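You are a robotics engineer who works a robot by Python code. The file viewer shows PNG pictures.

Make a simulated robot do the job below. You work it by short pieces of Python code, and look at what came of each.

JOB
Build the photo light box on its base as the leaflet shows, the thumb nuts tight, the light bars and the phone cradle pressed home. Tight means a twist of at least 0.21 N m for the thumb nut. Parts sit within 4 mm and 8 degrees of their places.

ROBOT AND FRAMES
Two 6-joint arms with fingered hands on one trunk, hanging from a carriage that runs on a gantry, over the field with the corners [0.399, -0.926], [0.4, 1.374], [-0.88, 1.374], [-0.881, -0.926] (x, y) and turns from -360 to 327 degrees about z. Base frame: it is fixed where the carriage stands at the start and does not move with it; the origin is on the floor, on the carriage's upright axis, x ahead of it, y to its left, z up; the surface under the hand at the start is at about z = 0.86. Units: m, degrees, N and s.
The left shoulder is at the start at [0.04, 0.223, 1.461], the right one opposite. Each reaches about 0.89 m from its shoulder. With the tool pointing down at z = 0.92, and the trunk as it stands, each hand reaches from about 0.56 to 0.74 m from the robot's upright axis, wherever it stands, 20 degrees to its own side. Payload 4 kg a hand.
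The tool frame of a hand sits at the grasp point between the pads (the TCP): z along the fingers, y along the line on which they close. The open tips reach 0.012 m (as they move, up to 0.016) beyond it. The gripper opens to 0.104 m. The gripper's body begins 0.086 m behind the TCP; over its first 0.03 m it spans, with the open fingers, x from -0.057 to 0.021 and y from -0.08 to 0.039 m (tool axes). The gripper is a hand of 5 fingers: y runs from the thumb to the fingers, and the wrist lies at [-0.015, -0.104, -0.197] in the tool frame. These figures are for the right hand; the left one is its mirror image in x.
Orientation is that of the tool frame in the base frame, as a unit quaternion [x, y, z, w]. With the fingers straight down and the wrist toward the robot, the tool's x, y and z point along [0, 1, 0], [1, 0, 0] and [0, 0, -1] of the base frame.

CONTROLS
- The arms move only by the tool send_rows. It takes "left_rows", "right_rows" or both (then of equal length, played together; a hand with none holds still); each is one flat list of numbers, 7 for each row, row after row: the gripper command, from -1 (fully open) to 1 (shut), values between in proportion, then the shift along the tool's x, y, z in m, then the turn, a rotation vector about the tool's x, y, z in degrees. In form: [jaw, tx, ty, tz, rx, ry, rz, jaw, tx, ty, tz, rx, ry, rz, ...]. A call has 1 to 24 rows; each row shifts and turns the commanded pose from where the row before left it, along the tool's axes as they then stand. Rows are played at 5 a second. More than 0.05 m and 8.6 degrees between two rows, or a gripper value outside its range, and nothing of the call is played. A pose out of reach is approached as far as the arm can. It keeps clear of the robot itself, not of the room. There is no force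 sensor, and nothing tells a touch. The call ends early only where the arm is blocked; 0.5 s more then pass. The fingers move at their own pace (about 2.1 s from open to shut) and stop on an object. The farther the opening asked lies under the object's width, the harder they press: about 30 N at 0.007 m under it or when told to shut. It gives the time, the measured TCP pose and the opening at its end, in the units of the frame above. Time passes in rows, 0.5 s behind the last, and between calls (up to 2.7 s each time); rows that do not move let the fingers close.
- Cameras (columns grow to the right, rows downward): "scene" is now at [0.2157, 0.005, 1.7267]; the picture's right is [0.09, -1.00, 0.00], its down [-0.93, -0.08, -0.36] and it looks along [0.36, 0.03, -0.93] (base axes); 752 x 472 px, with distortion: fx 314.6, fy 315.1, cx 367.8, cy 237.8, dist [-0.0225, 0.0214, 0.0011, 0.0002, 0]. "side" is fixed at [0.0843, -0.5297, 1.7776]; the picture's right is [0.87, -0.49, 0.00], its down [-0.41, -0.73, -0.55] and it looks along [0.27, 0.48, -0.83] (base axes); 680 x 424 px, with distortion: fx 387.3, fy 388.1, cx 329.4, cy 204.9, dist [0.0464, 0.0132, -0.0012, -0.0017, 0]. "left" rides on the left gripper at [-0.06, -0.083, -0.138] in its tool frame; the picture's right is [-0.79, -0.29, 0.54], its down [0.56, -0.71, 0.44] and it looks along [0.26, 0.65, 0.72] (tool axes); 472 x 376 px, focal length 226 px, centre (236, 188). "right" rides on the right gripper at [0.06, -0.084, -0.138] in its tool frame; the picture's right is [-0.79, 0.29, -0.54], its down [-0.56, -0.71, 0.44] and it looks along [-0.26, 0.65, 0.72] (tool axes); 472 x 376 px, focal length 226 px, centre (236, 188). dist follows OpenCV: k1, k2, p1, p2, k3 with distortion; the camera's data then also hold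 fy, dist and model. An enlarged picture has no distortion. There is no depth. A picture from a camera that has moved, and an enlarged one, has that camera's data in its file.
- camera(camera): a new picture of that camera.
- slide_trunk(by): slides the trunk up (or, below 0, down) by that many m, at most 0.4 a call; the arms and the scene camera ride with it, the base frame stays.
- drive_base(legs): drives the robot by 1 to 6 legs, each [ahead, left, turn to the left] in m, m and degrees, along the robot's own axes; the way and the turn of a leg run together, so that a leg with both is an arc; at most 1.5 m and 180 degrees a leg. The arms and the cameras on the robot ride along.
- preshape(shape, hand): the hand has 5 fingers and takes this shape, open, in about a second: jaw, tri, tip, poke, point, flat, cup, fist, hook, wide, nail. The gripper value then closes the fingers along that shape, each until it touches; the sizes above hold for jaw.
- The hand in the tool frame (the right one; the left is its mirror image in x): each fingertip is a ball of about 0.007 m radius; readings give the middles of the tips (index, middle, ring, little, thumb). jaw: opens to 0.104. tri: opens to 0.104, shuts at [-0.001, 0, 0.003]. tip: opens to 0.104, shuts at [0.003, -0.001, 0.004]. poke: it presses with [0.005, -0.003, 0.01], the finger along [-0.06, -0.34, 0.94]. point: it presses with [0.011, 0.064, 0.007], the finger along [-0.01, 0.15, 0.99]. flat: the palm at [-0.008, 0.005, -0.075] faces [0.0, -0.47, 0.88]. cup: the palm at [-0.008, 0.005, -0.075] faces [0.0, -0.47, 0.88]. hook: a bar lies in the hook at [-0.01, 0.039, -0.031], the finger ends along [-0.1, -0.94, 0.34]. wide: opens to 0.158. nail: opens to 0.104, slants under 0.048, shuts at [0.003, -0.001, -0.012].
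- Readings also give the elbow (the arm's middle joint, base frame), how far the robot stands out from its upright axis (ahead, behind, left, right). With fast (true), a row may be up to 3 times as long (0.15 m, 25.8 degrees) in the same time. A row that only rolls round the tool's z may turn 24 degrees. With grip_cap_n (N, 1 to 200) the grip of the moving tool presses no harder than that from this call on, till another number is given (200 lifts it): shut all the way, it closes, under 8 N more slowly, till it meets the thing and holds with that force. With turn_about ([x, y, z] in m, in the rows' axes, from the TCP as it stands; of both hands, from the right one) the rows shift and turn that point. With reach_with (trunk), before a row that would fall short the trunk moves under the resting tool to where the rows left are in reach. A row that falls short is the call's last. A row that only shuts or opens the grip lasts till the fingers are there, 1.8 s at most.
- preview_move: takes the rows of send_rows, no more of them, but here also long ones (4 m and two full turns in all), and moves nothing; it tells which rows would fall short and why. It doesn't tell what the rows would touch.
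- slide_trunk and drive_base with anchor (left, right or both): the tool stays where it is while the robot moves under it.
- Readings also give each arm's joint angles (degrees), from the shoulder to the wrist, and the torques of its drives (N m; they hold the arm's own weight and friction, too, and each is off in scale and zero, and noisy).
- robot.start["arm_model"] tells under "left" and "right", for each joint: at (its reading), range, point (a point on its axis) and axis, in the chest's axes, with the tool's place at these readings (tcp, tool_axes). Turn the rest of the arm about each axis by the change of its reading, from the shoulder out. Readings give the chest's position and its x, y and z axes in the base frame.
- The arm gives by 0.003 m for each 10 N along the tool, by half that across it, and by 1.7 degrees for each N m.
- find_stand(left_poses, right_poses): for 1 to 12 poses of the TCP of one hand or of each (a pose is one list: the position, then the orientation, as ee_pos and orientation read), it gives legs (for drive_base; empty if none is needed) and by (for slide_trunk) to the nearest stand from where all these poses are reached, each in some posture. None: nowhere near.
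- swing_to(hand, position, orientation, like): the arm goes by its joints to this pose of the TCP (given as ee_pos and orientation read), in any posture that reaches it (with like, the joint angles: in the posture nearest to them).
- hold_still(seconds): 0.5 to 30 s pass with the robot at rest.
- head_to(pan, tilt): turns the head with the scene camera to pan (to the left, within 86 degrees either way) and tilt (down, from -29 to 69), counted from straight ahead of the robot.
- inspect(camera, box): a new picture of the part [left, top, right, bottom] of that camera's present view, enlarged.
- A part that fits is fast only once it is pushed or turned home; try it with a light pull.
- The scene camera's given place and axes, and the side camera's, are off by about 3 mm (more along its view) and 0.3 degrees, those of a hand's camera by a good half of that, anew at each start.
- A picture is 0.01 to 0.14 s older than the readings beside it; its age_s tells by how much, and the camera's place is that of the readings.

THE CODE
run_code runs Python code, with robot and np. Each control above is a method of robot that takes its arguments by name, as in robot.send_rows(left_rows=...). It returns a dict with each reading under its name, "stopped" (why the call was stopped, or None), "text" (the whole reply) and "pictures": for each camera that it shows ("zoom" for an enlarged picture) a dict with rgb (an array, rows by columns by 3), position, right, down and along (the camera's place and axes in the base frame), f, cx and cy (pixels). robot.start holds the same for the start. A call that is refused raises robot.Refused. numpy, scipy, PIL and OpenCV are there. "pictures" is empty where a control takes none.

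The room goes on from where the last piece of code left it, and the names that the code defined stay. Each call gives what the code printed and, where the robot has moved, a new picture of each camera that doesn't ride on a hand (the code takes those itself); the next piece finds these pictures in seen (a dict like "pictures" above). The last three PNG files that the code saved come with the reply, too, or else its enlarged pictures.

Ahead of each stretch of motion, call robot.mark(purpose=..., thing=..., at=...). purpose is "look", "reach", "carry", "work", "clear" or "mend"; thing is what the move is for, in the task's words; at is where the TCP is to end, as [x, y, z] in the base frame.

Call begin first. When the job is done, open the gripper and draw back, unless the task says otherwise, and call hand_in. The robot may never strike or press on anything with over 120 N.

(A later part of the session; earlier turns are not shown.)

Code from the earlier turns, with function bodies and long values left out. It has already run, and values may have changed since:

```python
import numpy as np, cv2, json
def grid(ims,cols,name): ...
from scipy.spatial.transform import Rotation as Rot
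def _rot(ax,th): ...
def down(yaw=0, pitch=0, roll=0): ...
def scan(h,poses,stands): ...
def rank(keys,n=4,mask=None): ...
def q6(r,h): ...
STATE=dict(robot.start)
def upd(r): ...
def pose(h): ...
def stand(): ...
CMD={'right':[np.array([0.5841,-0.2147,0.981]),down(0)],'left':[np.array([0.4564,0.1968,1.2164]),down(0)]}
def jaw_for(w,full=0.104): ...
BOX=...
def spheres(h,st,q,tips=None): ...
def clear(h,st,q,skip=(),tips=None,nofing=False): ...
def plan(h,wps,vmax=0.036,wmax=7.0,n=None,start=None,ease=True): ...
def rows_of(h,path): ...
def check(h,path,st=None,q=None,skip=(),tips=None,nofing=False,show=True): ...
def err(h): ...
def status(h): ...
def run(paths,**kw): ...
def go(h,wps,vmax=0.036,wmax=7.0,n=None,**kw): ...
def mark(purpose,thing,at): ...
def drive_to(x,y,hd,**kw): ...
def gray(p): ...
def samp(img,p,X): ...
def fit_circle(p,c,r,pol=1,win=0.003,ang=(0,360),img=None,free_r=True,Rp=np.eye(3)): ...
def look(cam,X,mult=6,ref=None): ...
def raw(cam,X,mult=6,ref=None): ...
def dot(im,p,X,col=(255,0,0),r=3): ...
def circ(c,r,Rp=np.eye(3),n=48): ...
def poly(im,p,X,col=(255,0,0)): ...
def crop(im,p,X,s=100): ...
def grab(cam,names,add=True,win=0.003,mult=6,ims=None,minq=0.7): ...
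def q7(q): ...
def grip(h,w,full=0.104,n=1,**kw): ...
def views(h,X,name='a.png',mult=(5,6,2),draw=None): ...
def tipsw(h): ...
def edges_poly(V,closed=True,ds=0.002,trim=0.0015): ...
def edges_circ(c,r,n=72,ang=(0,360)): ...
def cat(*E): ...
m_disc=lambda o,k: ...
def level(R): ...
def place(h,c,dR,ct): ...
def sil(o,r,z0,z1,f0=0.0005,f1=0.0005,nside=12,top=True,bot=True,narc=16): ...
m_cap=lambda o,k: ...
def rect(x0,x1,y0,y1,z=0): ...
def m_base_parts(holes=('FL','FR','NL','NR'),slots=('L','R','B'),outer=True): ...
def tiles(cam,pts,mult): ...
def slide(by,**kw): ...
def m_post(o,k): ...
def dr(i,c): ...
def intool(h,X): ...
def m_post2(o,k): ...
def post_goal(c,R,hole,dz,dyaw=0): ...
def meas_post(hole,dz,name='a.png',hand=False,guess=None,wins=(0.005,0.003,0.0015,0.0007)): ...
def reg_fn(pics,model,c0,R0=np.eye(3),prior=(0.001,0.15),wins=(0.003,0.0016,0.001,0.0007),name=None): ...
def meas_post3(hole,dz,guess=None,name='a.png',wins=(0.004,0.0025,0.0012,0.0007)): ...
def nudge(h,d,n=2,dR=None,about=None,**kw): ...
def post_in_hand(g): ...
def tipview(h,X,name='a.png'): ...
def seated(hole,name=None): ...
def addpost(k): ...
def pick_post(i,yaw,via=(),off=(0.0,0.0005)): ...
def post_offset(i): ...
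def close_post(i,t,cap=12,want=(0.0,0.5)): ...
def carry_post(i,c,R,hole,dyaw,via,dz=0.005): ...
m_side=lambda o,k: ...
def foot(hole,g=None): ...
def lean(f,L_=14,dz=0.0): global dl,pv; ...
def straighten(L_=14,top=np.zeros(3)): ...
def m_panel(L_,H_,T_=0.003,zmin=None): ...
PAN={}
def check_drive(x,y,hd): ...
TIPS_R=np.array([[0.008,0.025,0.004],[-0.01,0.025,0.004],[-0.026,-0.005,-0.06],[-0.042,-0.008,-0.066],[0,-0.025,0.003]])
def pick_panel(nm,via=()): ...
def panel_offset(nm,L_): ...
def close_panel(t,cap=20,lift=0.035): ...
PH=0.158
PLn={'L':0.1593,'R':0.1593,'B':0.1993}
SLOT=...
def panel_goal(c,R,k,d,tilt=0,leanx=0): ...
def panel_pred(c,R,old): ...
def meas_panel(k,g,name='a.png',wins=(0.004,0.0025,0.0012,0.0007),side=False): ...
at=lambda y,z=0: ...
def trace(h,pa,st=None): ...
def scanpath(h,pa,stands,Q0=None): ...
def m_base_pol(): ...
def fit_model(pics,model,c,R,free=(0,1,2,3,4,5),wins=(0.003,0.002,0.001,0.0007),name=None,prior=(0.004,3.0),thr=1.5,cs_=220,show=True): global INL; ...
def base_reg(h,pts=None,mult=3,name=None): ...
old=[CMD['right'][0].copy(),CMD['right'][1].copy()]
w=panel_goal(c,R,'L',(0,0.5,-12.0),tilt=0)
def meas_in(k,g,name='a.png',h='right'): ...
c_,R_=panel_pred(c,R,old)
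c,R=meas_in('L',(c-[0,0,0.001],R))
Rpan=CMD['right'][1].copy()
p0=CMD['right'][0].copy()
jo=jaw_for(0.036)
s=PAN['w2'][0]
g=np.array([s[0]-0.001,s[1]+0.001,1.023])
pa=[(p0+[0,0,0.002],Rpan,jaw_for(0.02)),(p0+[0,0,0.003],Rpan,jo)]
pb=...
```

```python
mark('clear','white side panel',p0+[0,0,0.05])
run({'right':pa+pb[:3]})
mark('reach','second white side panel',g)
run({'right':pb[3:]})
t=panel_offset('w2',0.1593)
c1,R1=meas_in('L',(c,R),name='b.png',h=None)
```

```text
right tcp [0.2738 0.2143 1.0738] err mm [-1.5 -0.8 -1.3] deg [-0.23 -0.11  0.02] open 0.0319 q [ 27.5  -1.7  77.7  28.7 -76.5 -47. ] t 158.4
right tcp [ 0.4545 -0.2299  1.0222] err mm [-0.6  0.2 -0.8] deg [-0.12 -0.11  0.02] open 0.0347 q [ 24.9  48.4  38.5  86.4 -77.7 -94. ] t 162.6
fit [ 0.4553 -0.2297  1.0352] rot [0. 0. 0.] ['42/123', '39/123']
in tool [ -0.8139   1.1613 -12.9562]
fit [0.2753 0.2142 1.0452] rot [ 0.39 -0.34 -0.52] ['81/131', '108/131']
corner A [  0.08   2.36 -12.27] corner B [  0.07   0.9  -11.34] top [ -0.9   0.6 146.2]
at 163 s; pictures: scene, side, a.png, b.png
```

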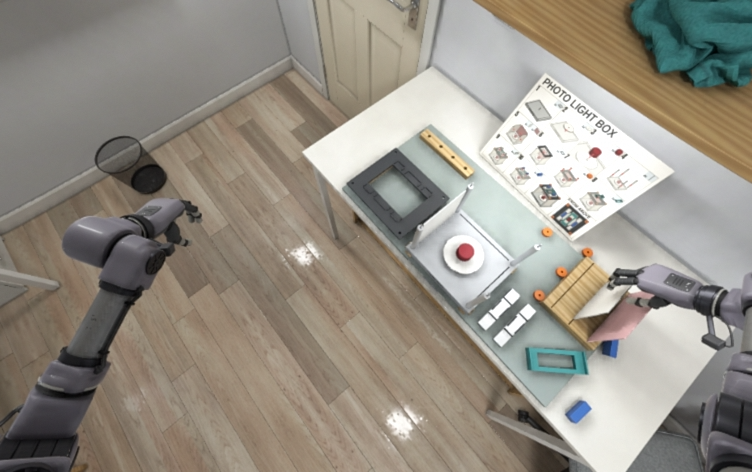

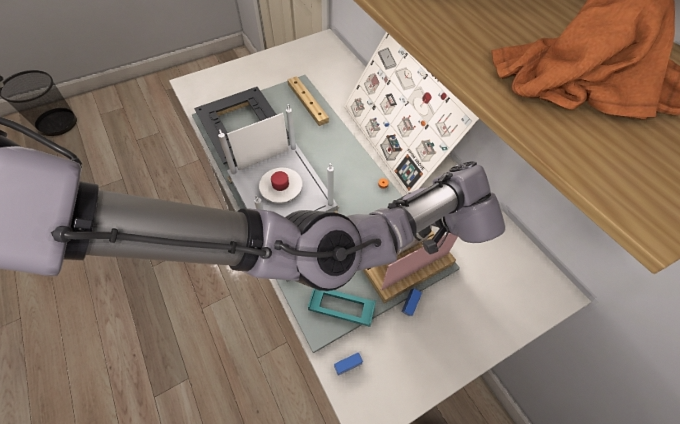

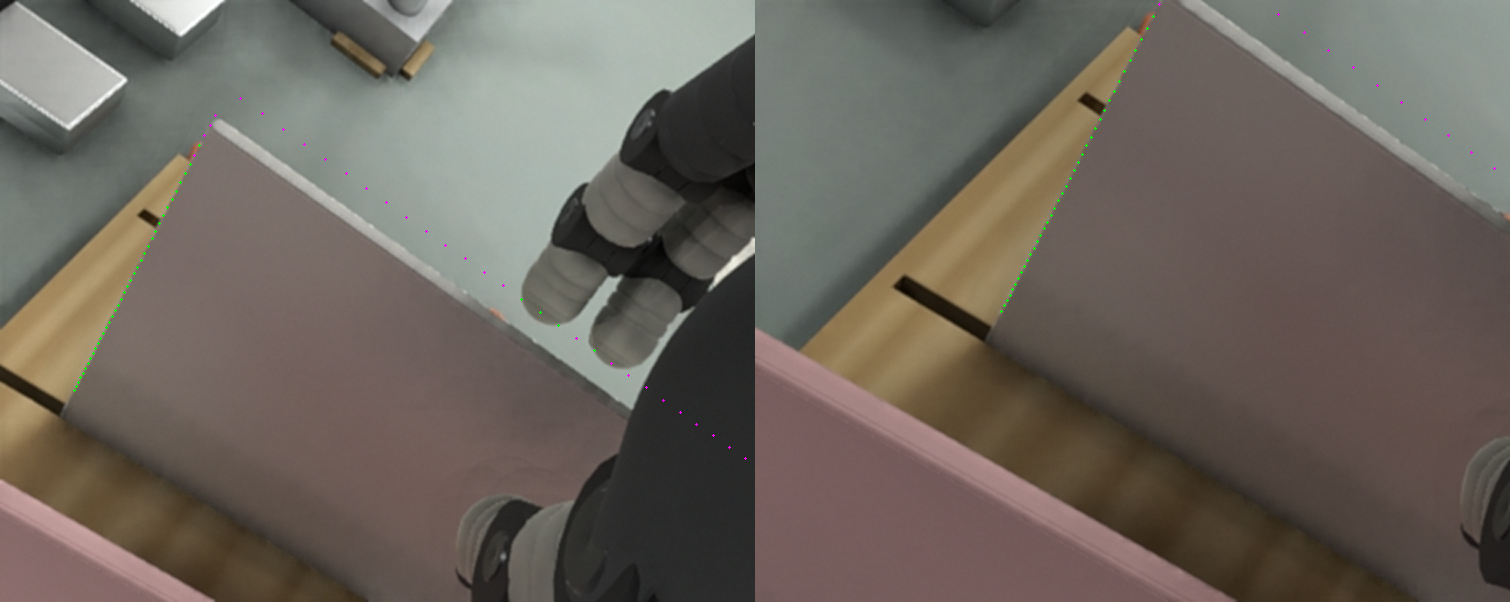

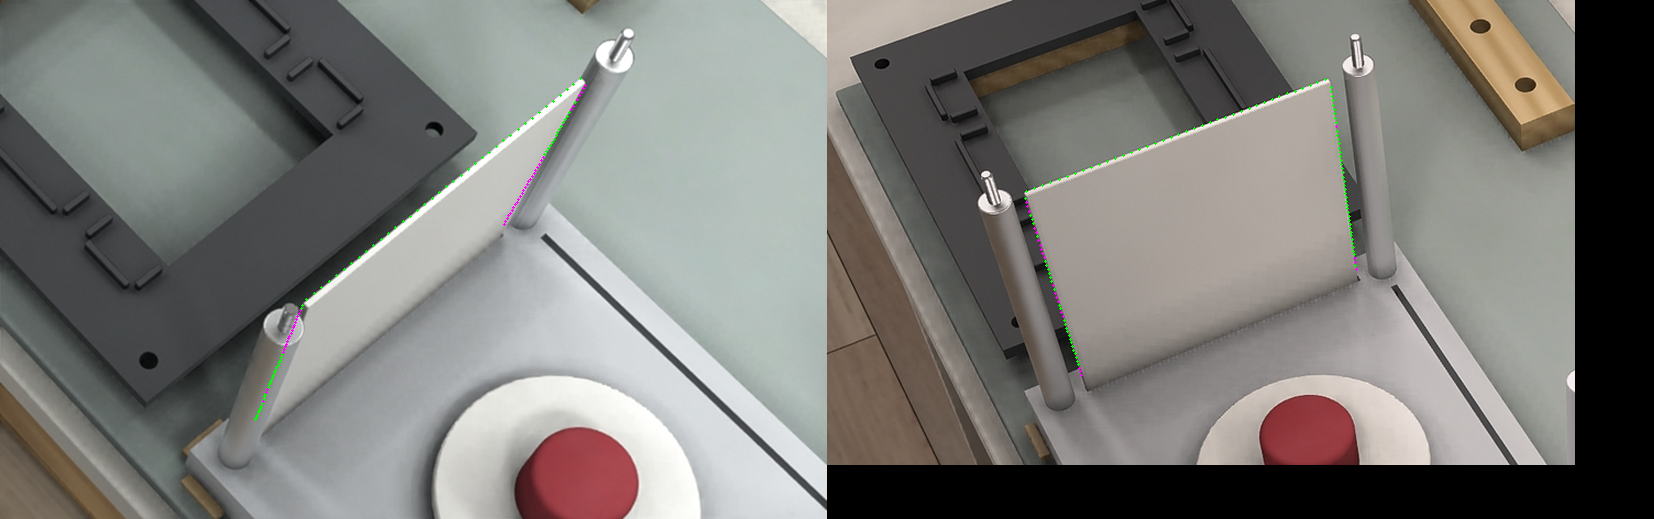

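```python
X=PAN['w2'][0]
pics=[look('scene',X-[0,0,0.05],6),look('side',X-[0,0,0.05],6)]
cw,Rw=fit_model(pics[:1],m_panel(0.1593,0.15,zmin=-0.13),X,np.eye(3),free=(1,),name='b.png',wins=(0.008,0.004,0.002,0.001),prior=(0.01,3))
pics=[look('right',X-[0.04,0,0.02],2.5),look('right',X-[0.06,0,0.09],3)]
cw2,Rw2=fit_model(pics,m_panel(0.1593,0.15,zmin=-0.13),X+[0,-0.004,0],np.eye(3),free=(0,1,3),name='a.png',wins=(0.008,0.004,0.002,0.001),prior=(0.01,3));print(intool('right',cw2)*1000)
views('right',X,'c.png',mult=(6,6,1.5))
```

```text
fit [ 0.4561 -0.2324  1.0339] rot [0. 0. 0.] ['64/123']
fit [ 0.457  -0.2369  1.0339] rot [0.23 0.   0.  ] ['56/123', '53/123']
[ -2.1399  -6.1406 -12.2604]
at 163 s; pictures: b.png, a.png, c.png
```

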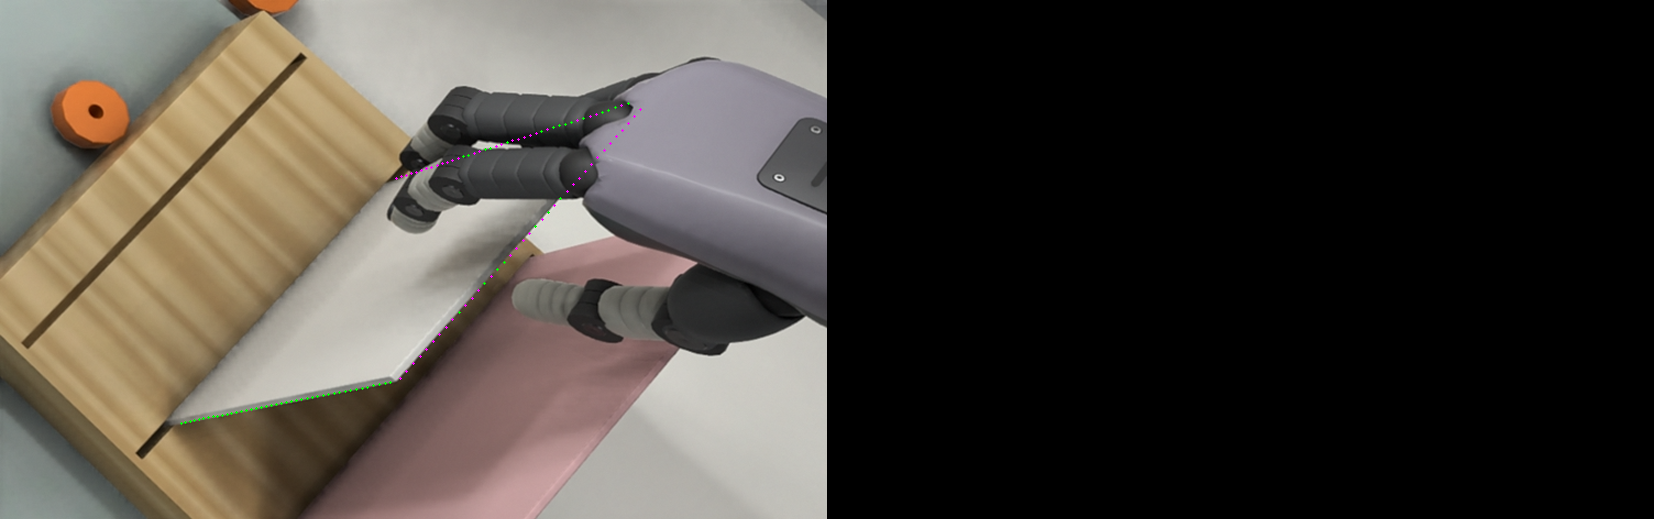

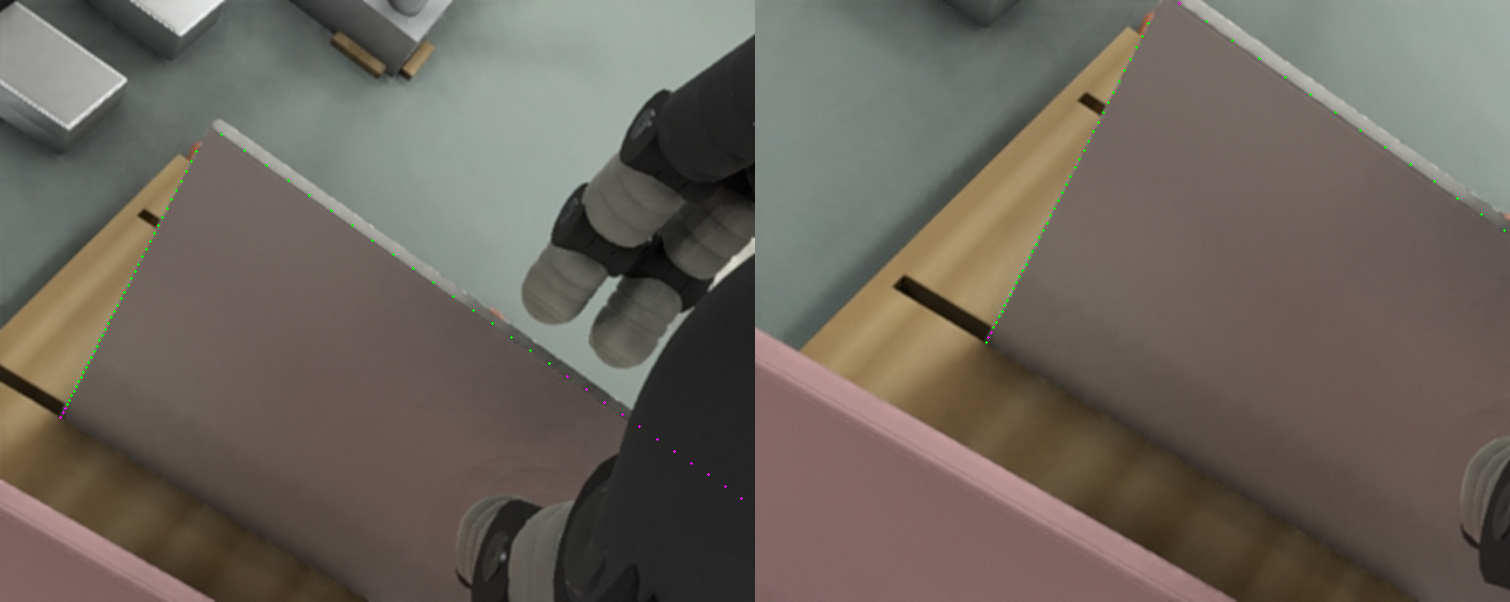

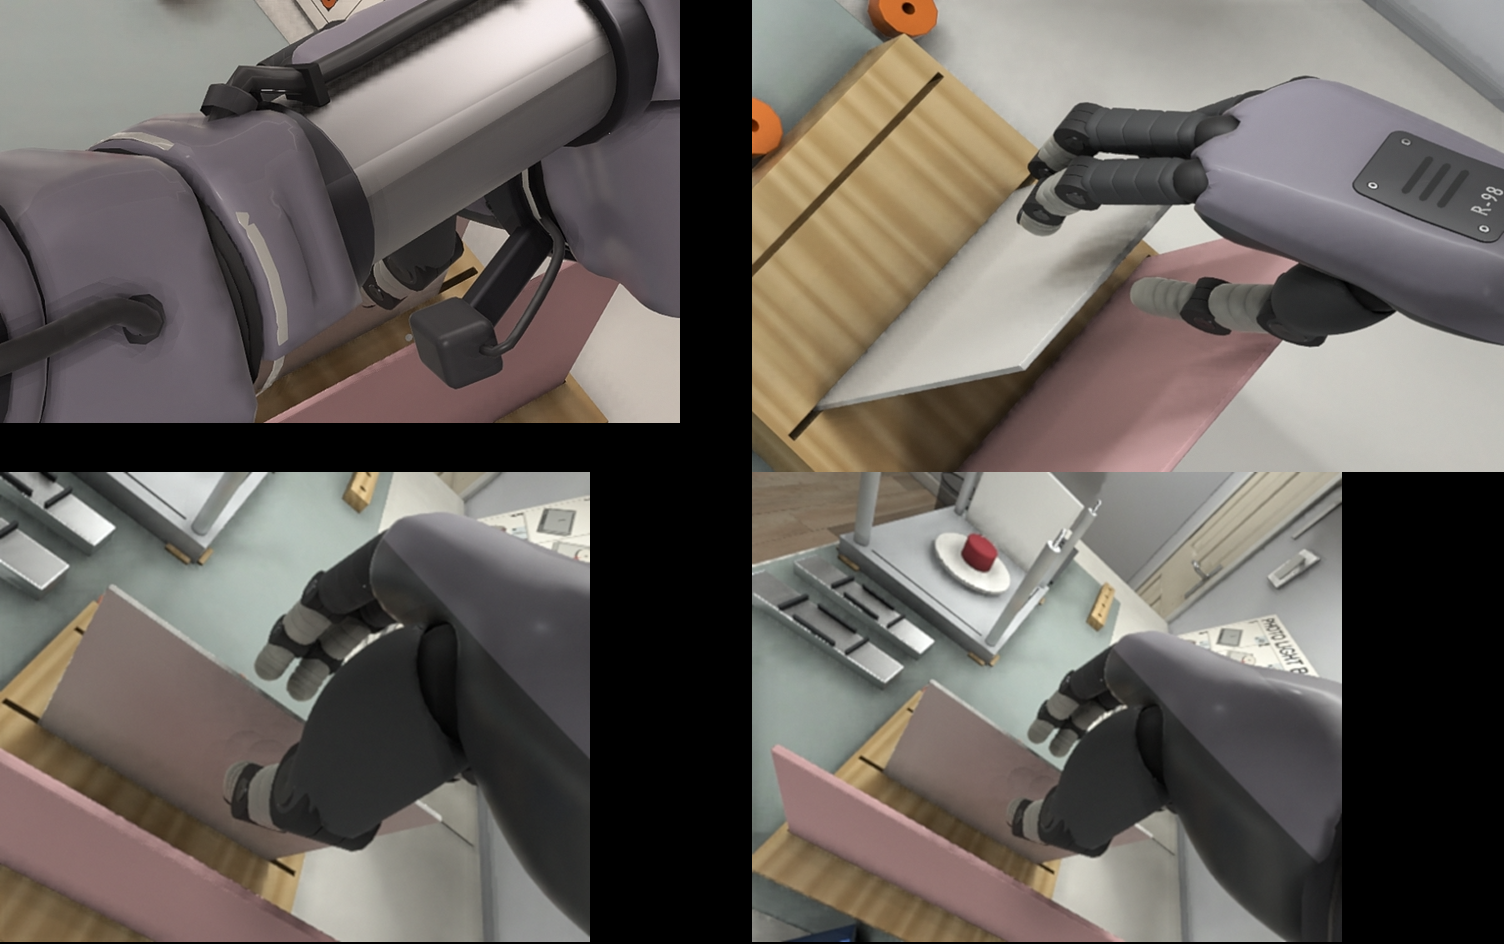

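```python
close_panel(-0.3)
del BOX['w2']
p0=CMD['right'][0].copy()
cw=np.array([0.4561,-0.2315,1.034]);off=p0-cw;print(off)
s,_=SLOT['R']
# panel bottom is at 0.876 in the rack; lift to 0.916
Rt=_rot([0,1,0],-np.radians(1.5))
end=place('right',cw+[-0.0797,0,-PH],Rt,s+[-0.0797+0.003,-0.003,0.006])
wps=[(p0+[0,0,0.020],Rpan),(p0+[0,0,0.042],Rpan),(np.array([0.39,-0.2,1.068]),Rpan),(np.array([0.285,-0.10,1.066]),Rpan),(np.array([end[0][0],-0.05,1.062]),end[1]),end]
pc=plan('right',wps,vmax=0.03)
check('right',pc,tips=TIPS_R,nofing=False)
for w in pc:
    dR=w[1]@Rpan.T;cc=w[0]+dR@(cw-p0);print((cc+dR@[-0.0797,0,-PH]).round(4),(cc+dR@[0.0797,0,-PH]).round(4))
```

```text
right tcp [ 0.4547 -0.23    1.0219] err mm [-0.4  0.4 -1.1] deg [-0.24  0.01  0.03] open 0.0004 q [ 25.1  48.4  38.3  86.2 -77.6 -94. ] t 165.1
[[0.0058, 0.0032, 0.0043], [-0.0103, 0.0038, 0.0023], [-0.0256, -0.0074, -0.0582], [-0.0418, -0.01, -0.0646], [0.0, -0.0096, 0.0035]]
[-0.001   0.0011 -0.011 ]
right 19 rows; joint margin (33.8, 14, array([-11.,  43., 110.,  67., -60., -40.])) clear (0.018, 'pink', 'f4', 0) max step 12.4 end [ -3.  31. 107.  58. -68. -42.]
[ 0.3764 -0.2315  0.8786] [ 0.5358 -0.2315  0.8786]
[ 0.3764 -0.2315  0.8864] [ 0.5358 -0.2315  0.8864]
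[ 0.3764 -0.2315  0.8968] [ 0.5358 -0.2315  0.8968]
[ 0.3764 -0.2315  0.9094] [ 0.5358 -0.2315  0.9094]
[ 0.3764 -0.2315  0.9179] [ 0.5358 -0.2315  0.9179]
[ 0.3629 -0.2259  0.9197] [ 0.5223 -0.2259  0.9197]
[ 0.3332 -0.2127  0.9207] [ 0.4926 -0.2127  0.9207]
[ 0.3071 -0.1985  0.921 ] [ 0.4665 -0.1985  0.921 ]
[ 0.2847 -0.1836  0.9209] [ 0.4441 -0.1836  0.9209]
[ 0.2618 -0.1666  0.9207] [ 0.4212 -0.1666  0.9207]
[ 0.2405 -0.1481  0.9203] [ 0.3999 -0.1481  0.9203]
[ 0.2224 -0.1287  0.9198] [ 0.3818 -0.1287  0.9198]
[ 0.2095 -0.1088  0.9193] [ 0.3689 -0.1088  0.9193]
[ 0.2032 -0.0878  0.9178] [ 0.3626 -0.0878  0.919 ]
[ 0.1996 -0.0648  0.9152] [ 0.359  -0.0648  0.9181]
[ 0.1994 -0.046   0.9122] [ 0.3588 -0.046   0.9164]
[ 0.1994 -0.0311  0.909 ] [ 0.3588 -0.0311  0.9132]
[ 0.1994 -0.0219  0.9061] [ 0.3588 -0.0219  0.9102]
[ 0.1994 -0.0194  0.905 ] [ 0.3588 -0.0194  0.9092]
at 165 s; pictures: scene, side
```

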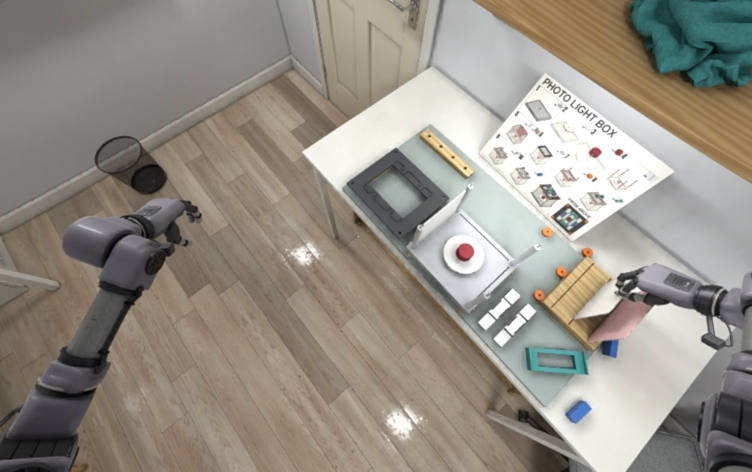

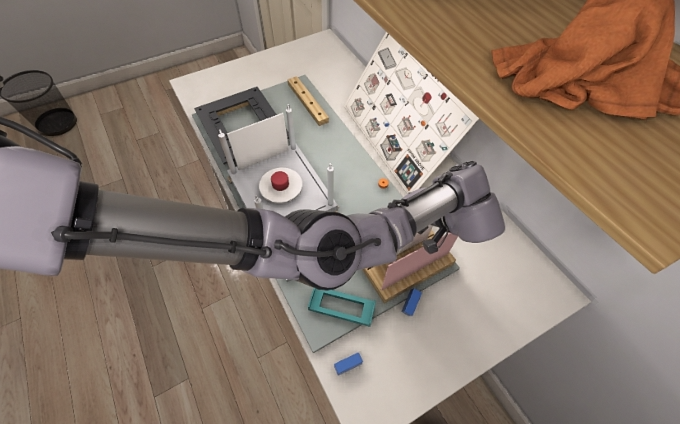

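```python
old=[p0.copy(),Rpan.copy()]
mark('carry','second white side panel',[0.275,-0.016,1.032])
wps=[(p0+[0,0,0.020],Rpan),(p0+[0,0,0.042],Rpan),(np.array([0.39,-0.2,1.068]),Rpan),(np.array([0.29,-0.105,1.066]),Rpan),(np.array([end[0][0]-0.001,-0.038,1.059]),end[1])]
go('right',wps,vmax=0.03)
c,R=meas_panel('R',panel_pred(cw,np.eye(3),old),side=True,wins=(0.007,0.004,0.0025,0.0012,0.0007))
```

```text
right tcp [ 0.2722 -0.0386  1.0557] err mm [-1.  -0.6 -3.3] deg [-0.19 -0.21 -0.04] open 0.0004 q [ -7.   36.1 109.   61.  -64.7 -41.1] t 169.0
  camera off by [ 0.7 -2.5 -0.2] [ 0.01 -0.18 -0.01]
  inliers 248
fit [ 0.2739 -0.0392  1.0709] rot [-0.97  1.6  -0.97] ['118/196', '96/196', '65/196', '63/196', '94/196']
corner A [ -6.63 -24.09  16.24] corner B [ -6.72 -26.83  11.81] top [ -2.2 -22.8 171.9]
at 169 s; pictures: scene, side, a.png
```

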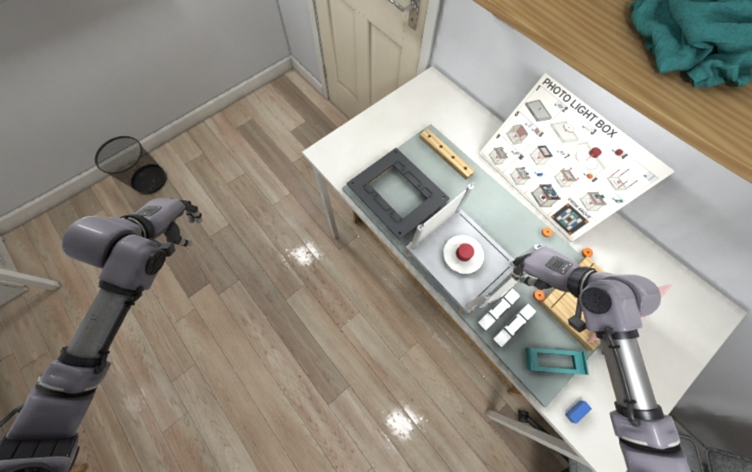

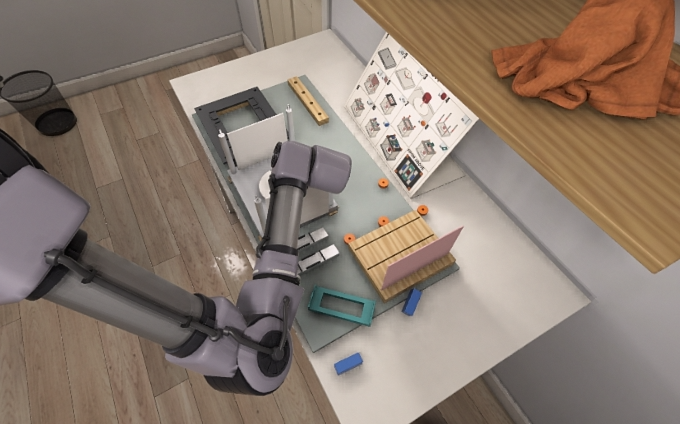

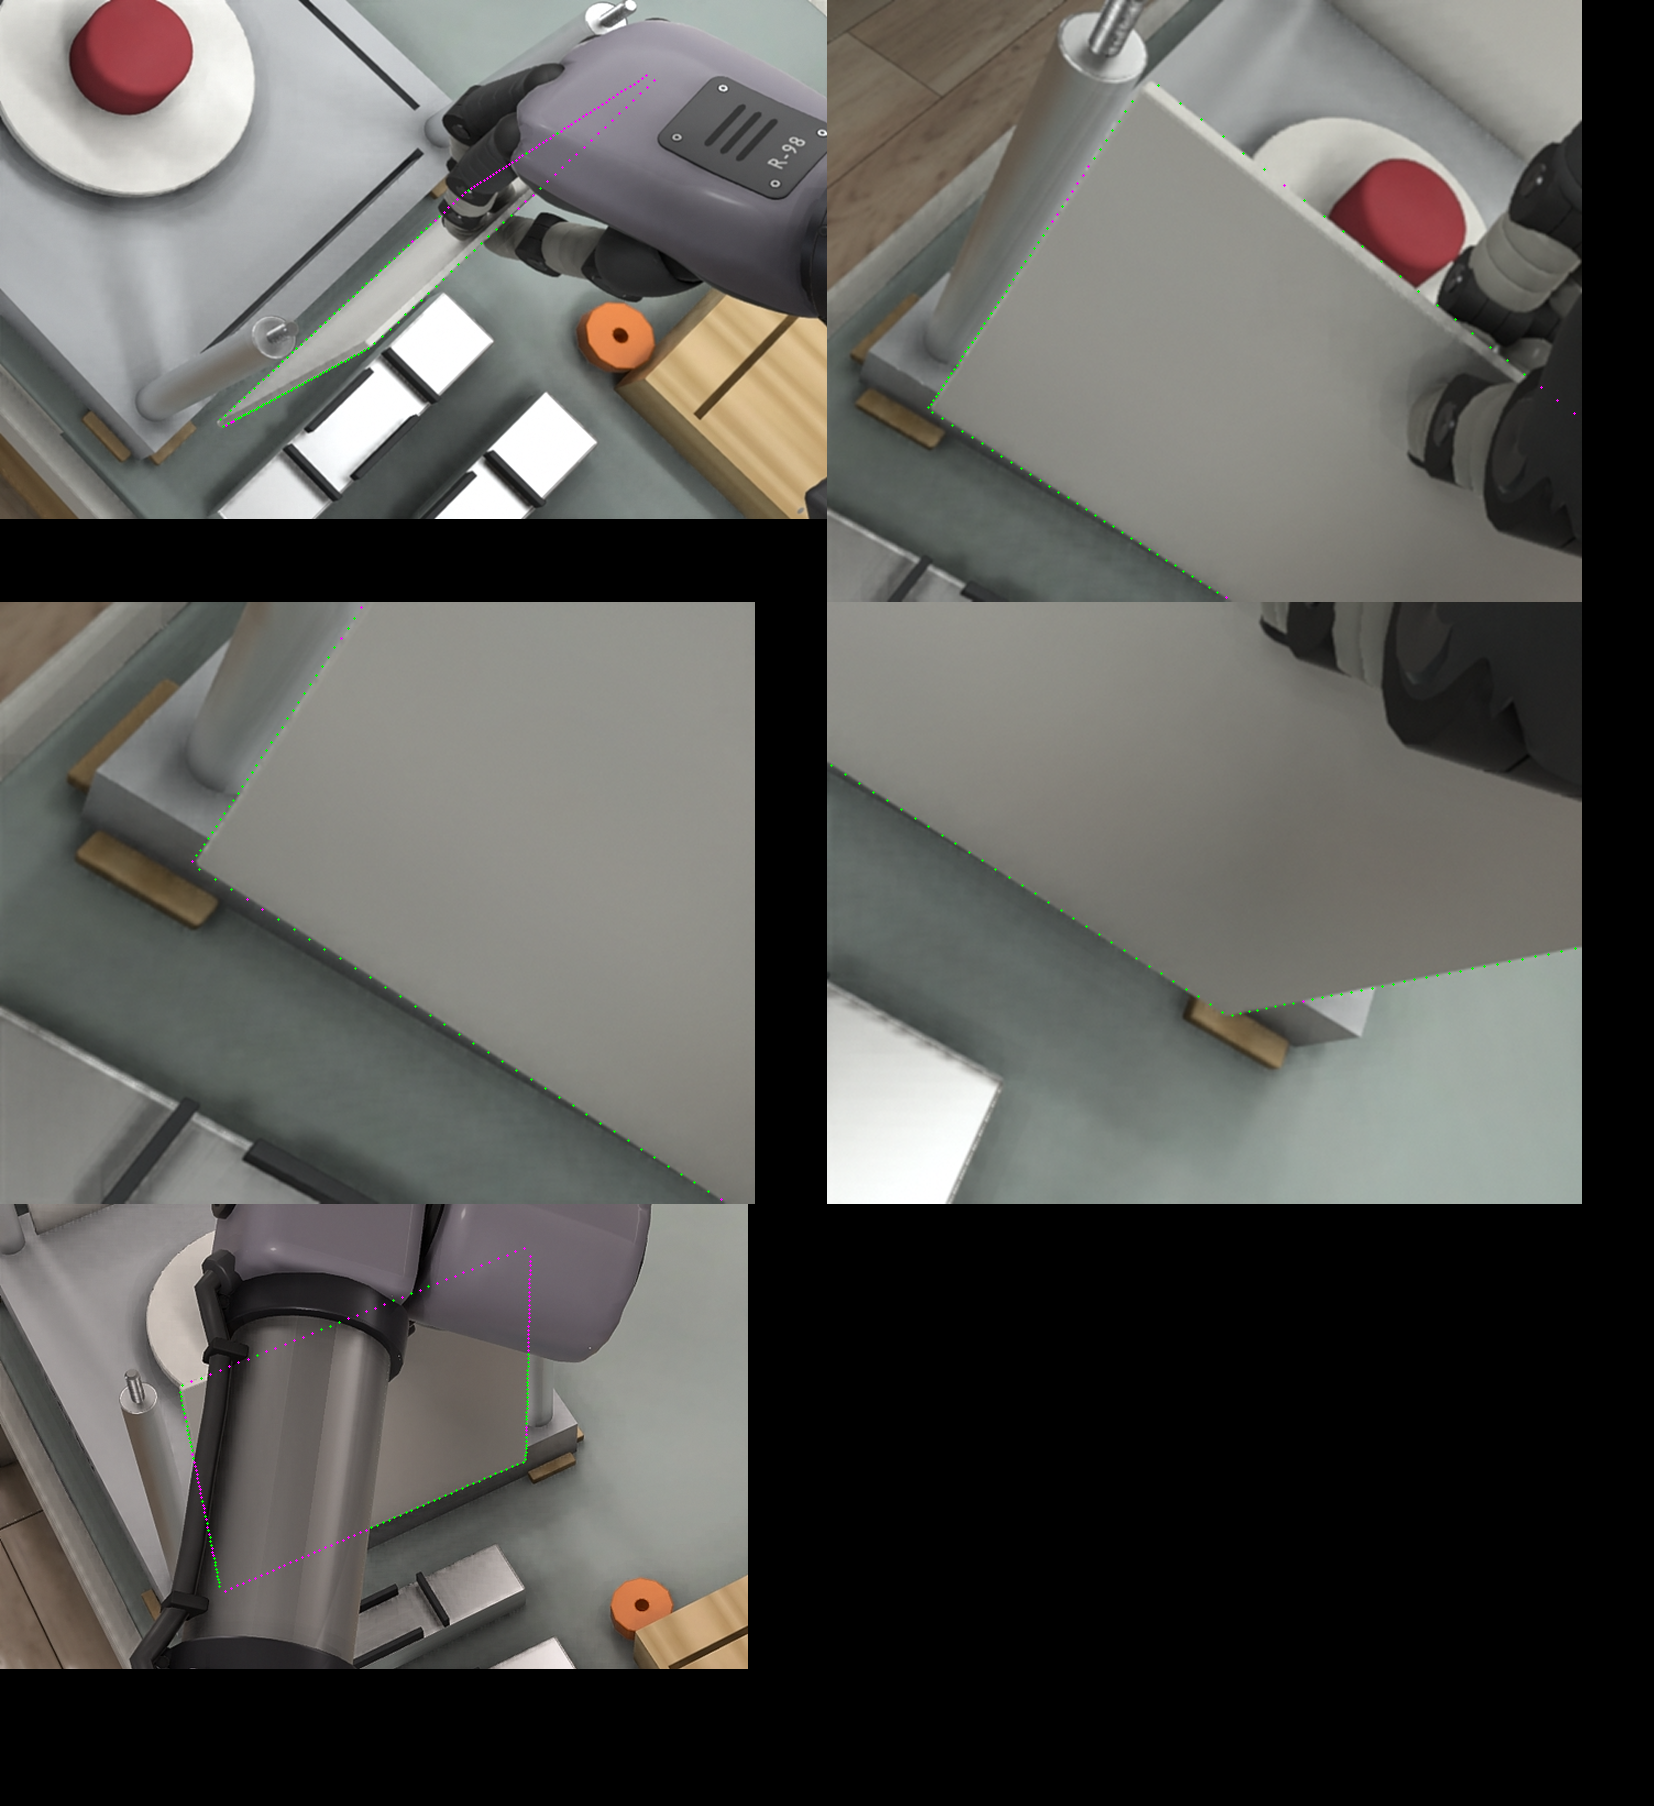

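```python
old=[CMD['right'][0].copy(),CMD['right'][1].copy()]
wa=panel_goal(c,R,'R',(2,-14,8),tilt=1.2);w=panel_goal(c,R,'R',(2.5,-0.6,1.2),tilt=1.6)
go('right',[wa,w],n=6)
c,R=meas_panel('R',panel_pred(c,R,old),side=True,wins=(0.005,0.0025,0.0012,0.0007))
```

```text
right tcp [ 0.2733 -0.0161  1.0467] err mm [-0.9 -0.5 -1.7] deg [-0.06  0.1   0.13] open 0.0004 q [ -4.8  30.4 107.1  56.2 -65.5 -45.5] t 170.5
  camera off by [-0.1 -2.8 -2.7] [-0.27 -0.    0.01]
  inliers 486
fit [ 0.2745 -0.0174  1.0619] rot [-0.3  -1.29 -1.06] ['70/196', '80/196', '56/196', '50/196', '27/196']
corner A [ 1.99 -0.42  3.15] corner B [ 1.92 -3.35  6.74] top [ -1.6  -1.  162.9]
at 170 s; pictures: scene, side, a.png
```

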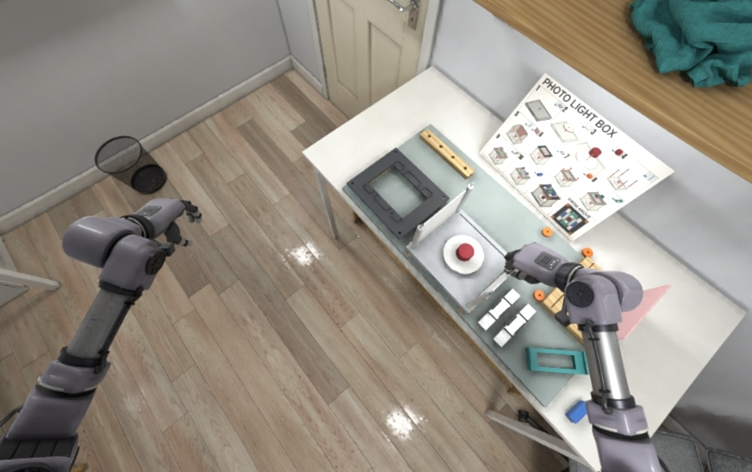

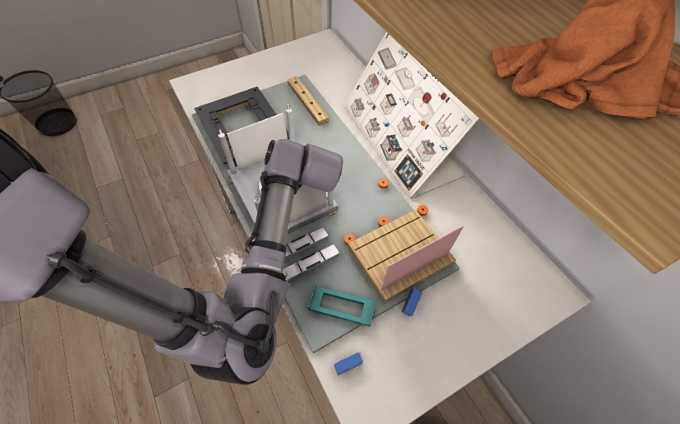

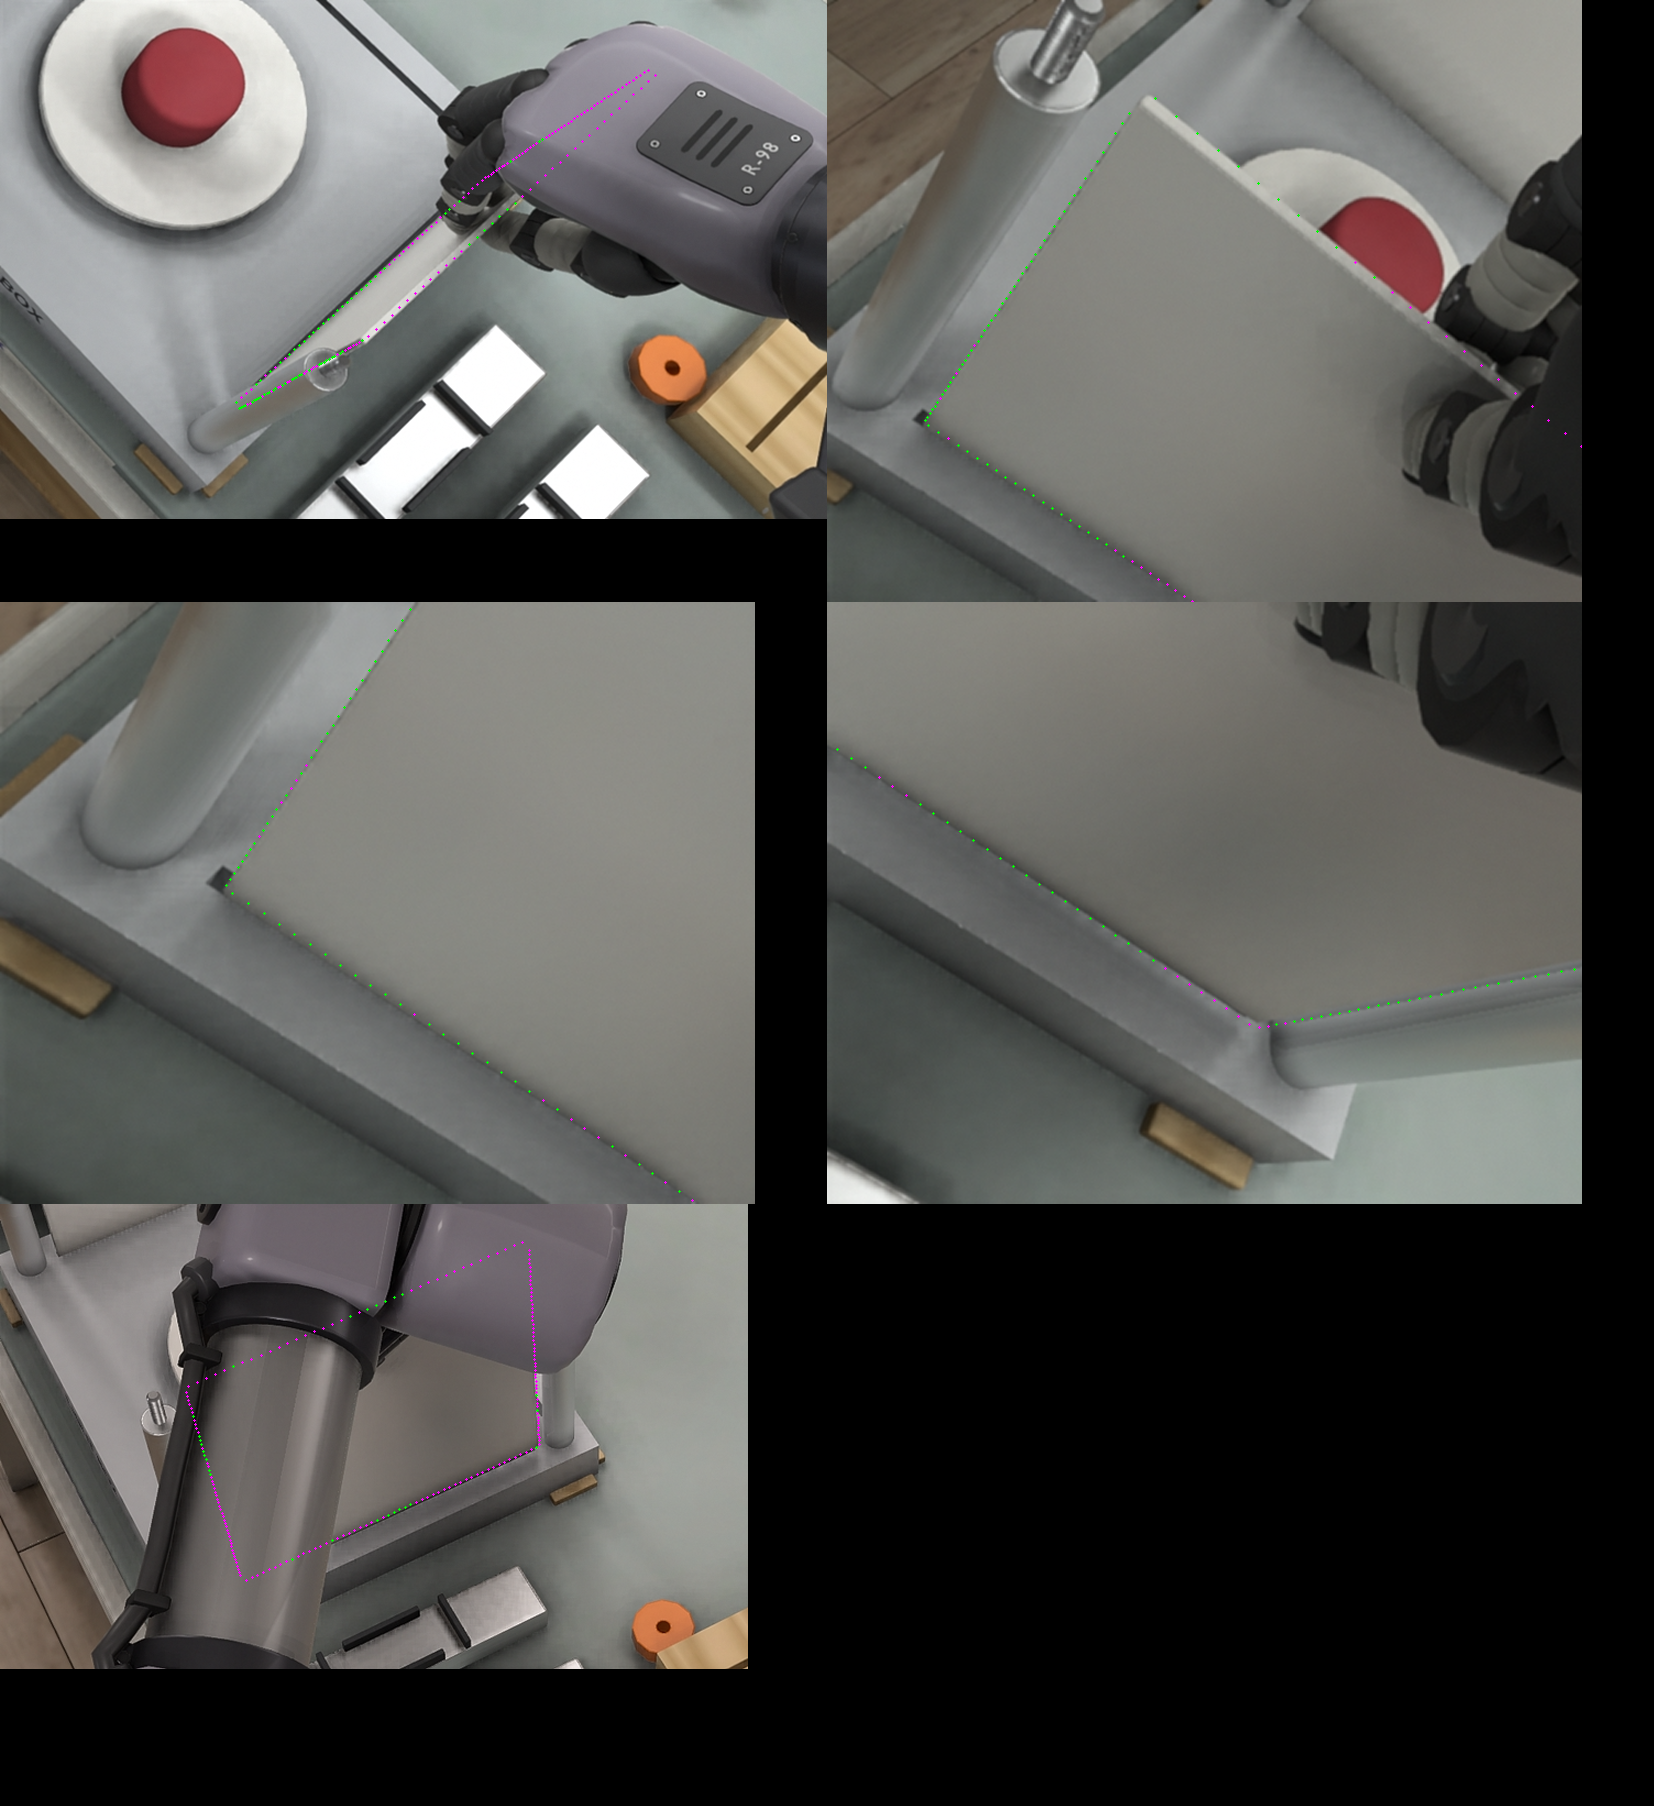

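```python
s=SLOT['R'][0]
ims=[]
for cam,X,sz in (('scene',s+[-0.02,0,0],150),('side',s+[0.05,0,0],110),('right',s+[-0.075,0,0],80),('right',s+[0.075,0,0],80)):
    p=look(cam,X,6);im=crop(p['rgb'],p,X,sz).astype(float);im=np.clip((im-30)*1.4,0,255).astype(np.uint8);ims.append(cv2.resize(im,(700,700),interpolation=cv2.INTER_CUBIC))
grid(ims,2,'b.png')
print(np.degrees(Rot.from_matrix(CMD['right'][1]@down(90).T).as_rotvec()),STATE['right_fingertips'])
c2,R2=meas_panel('R',(c+[0,0,-0.002],_rot([0,1,0],-np.radians(1.5))),side=True,wins=(0.003,0.002,0.0012,0.0007))
```

```text
[ 5.441  -4.3528  3.8847] [[0.0062, 0.0046, 0.004], [-0.0097, 0.003, 0.0034], [-0.027, -0.0041, -0.0665], [-0.0433, -0.0072, -0.0716], [0.0001, -0.0072, 0.0021]]
  camera off by [-0.1 -3.1 -2.1] [-0.11  0.01 -0.  ]
  inliers 492
fit [ 0.2747 -0.0179  1.0617] rot [-0.13 -1.25 -0.76] ['74/196', '82/196', '59/196', '52/196', '38/196']
corner A [ 1.99 -0.82  2.99] corner B [ 1.93 -2.93  6.47] top [ -1.5  -1.5 162.7]
at 170 s; pictures: b.png, a.png
```

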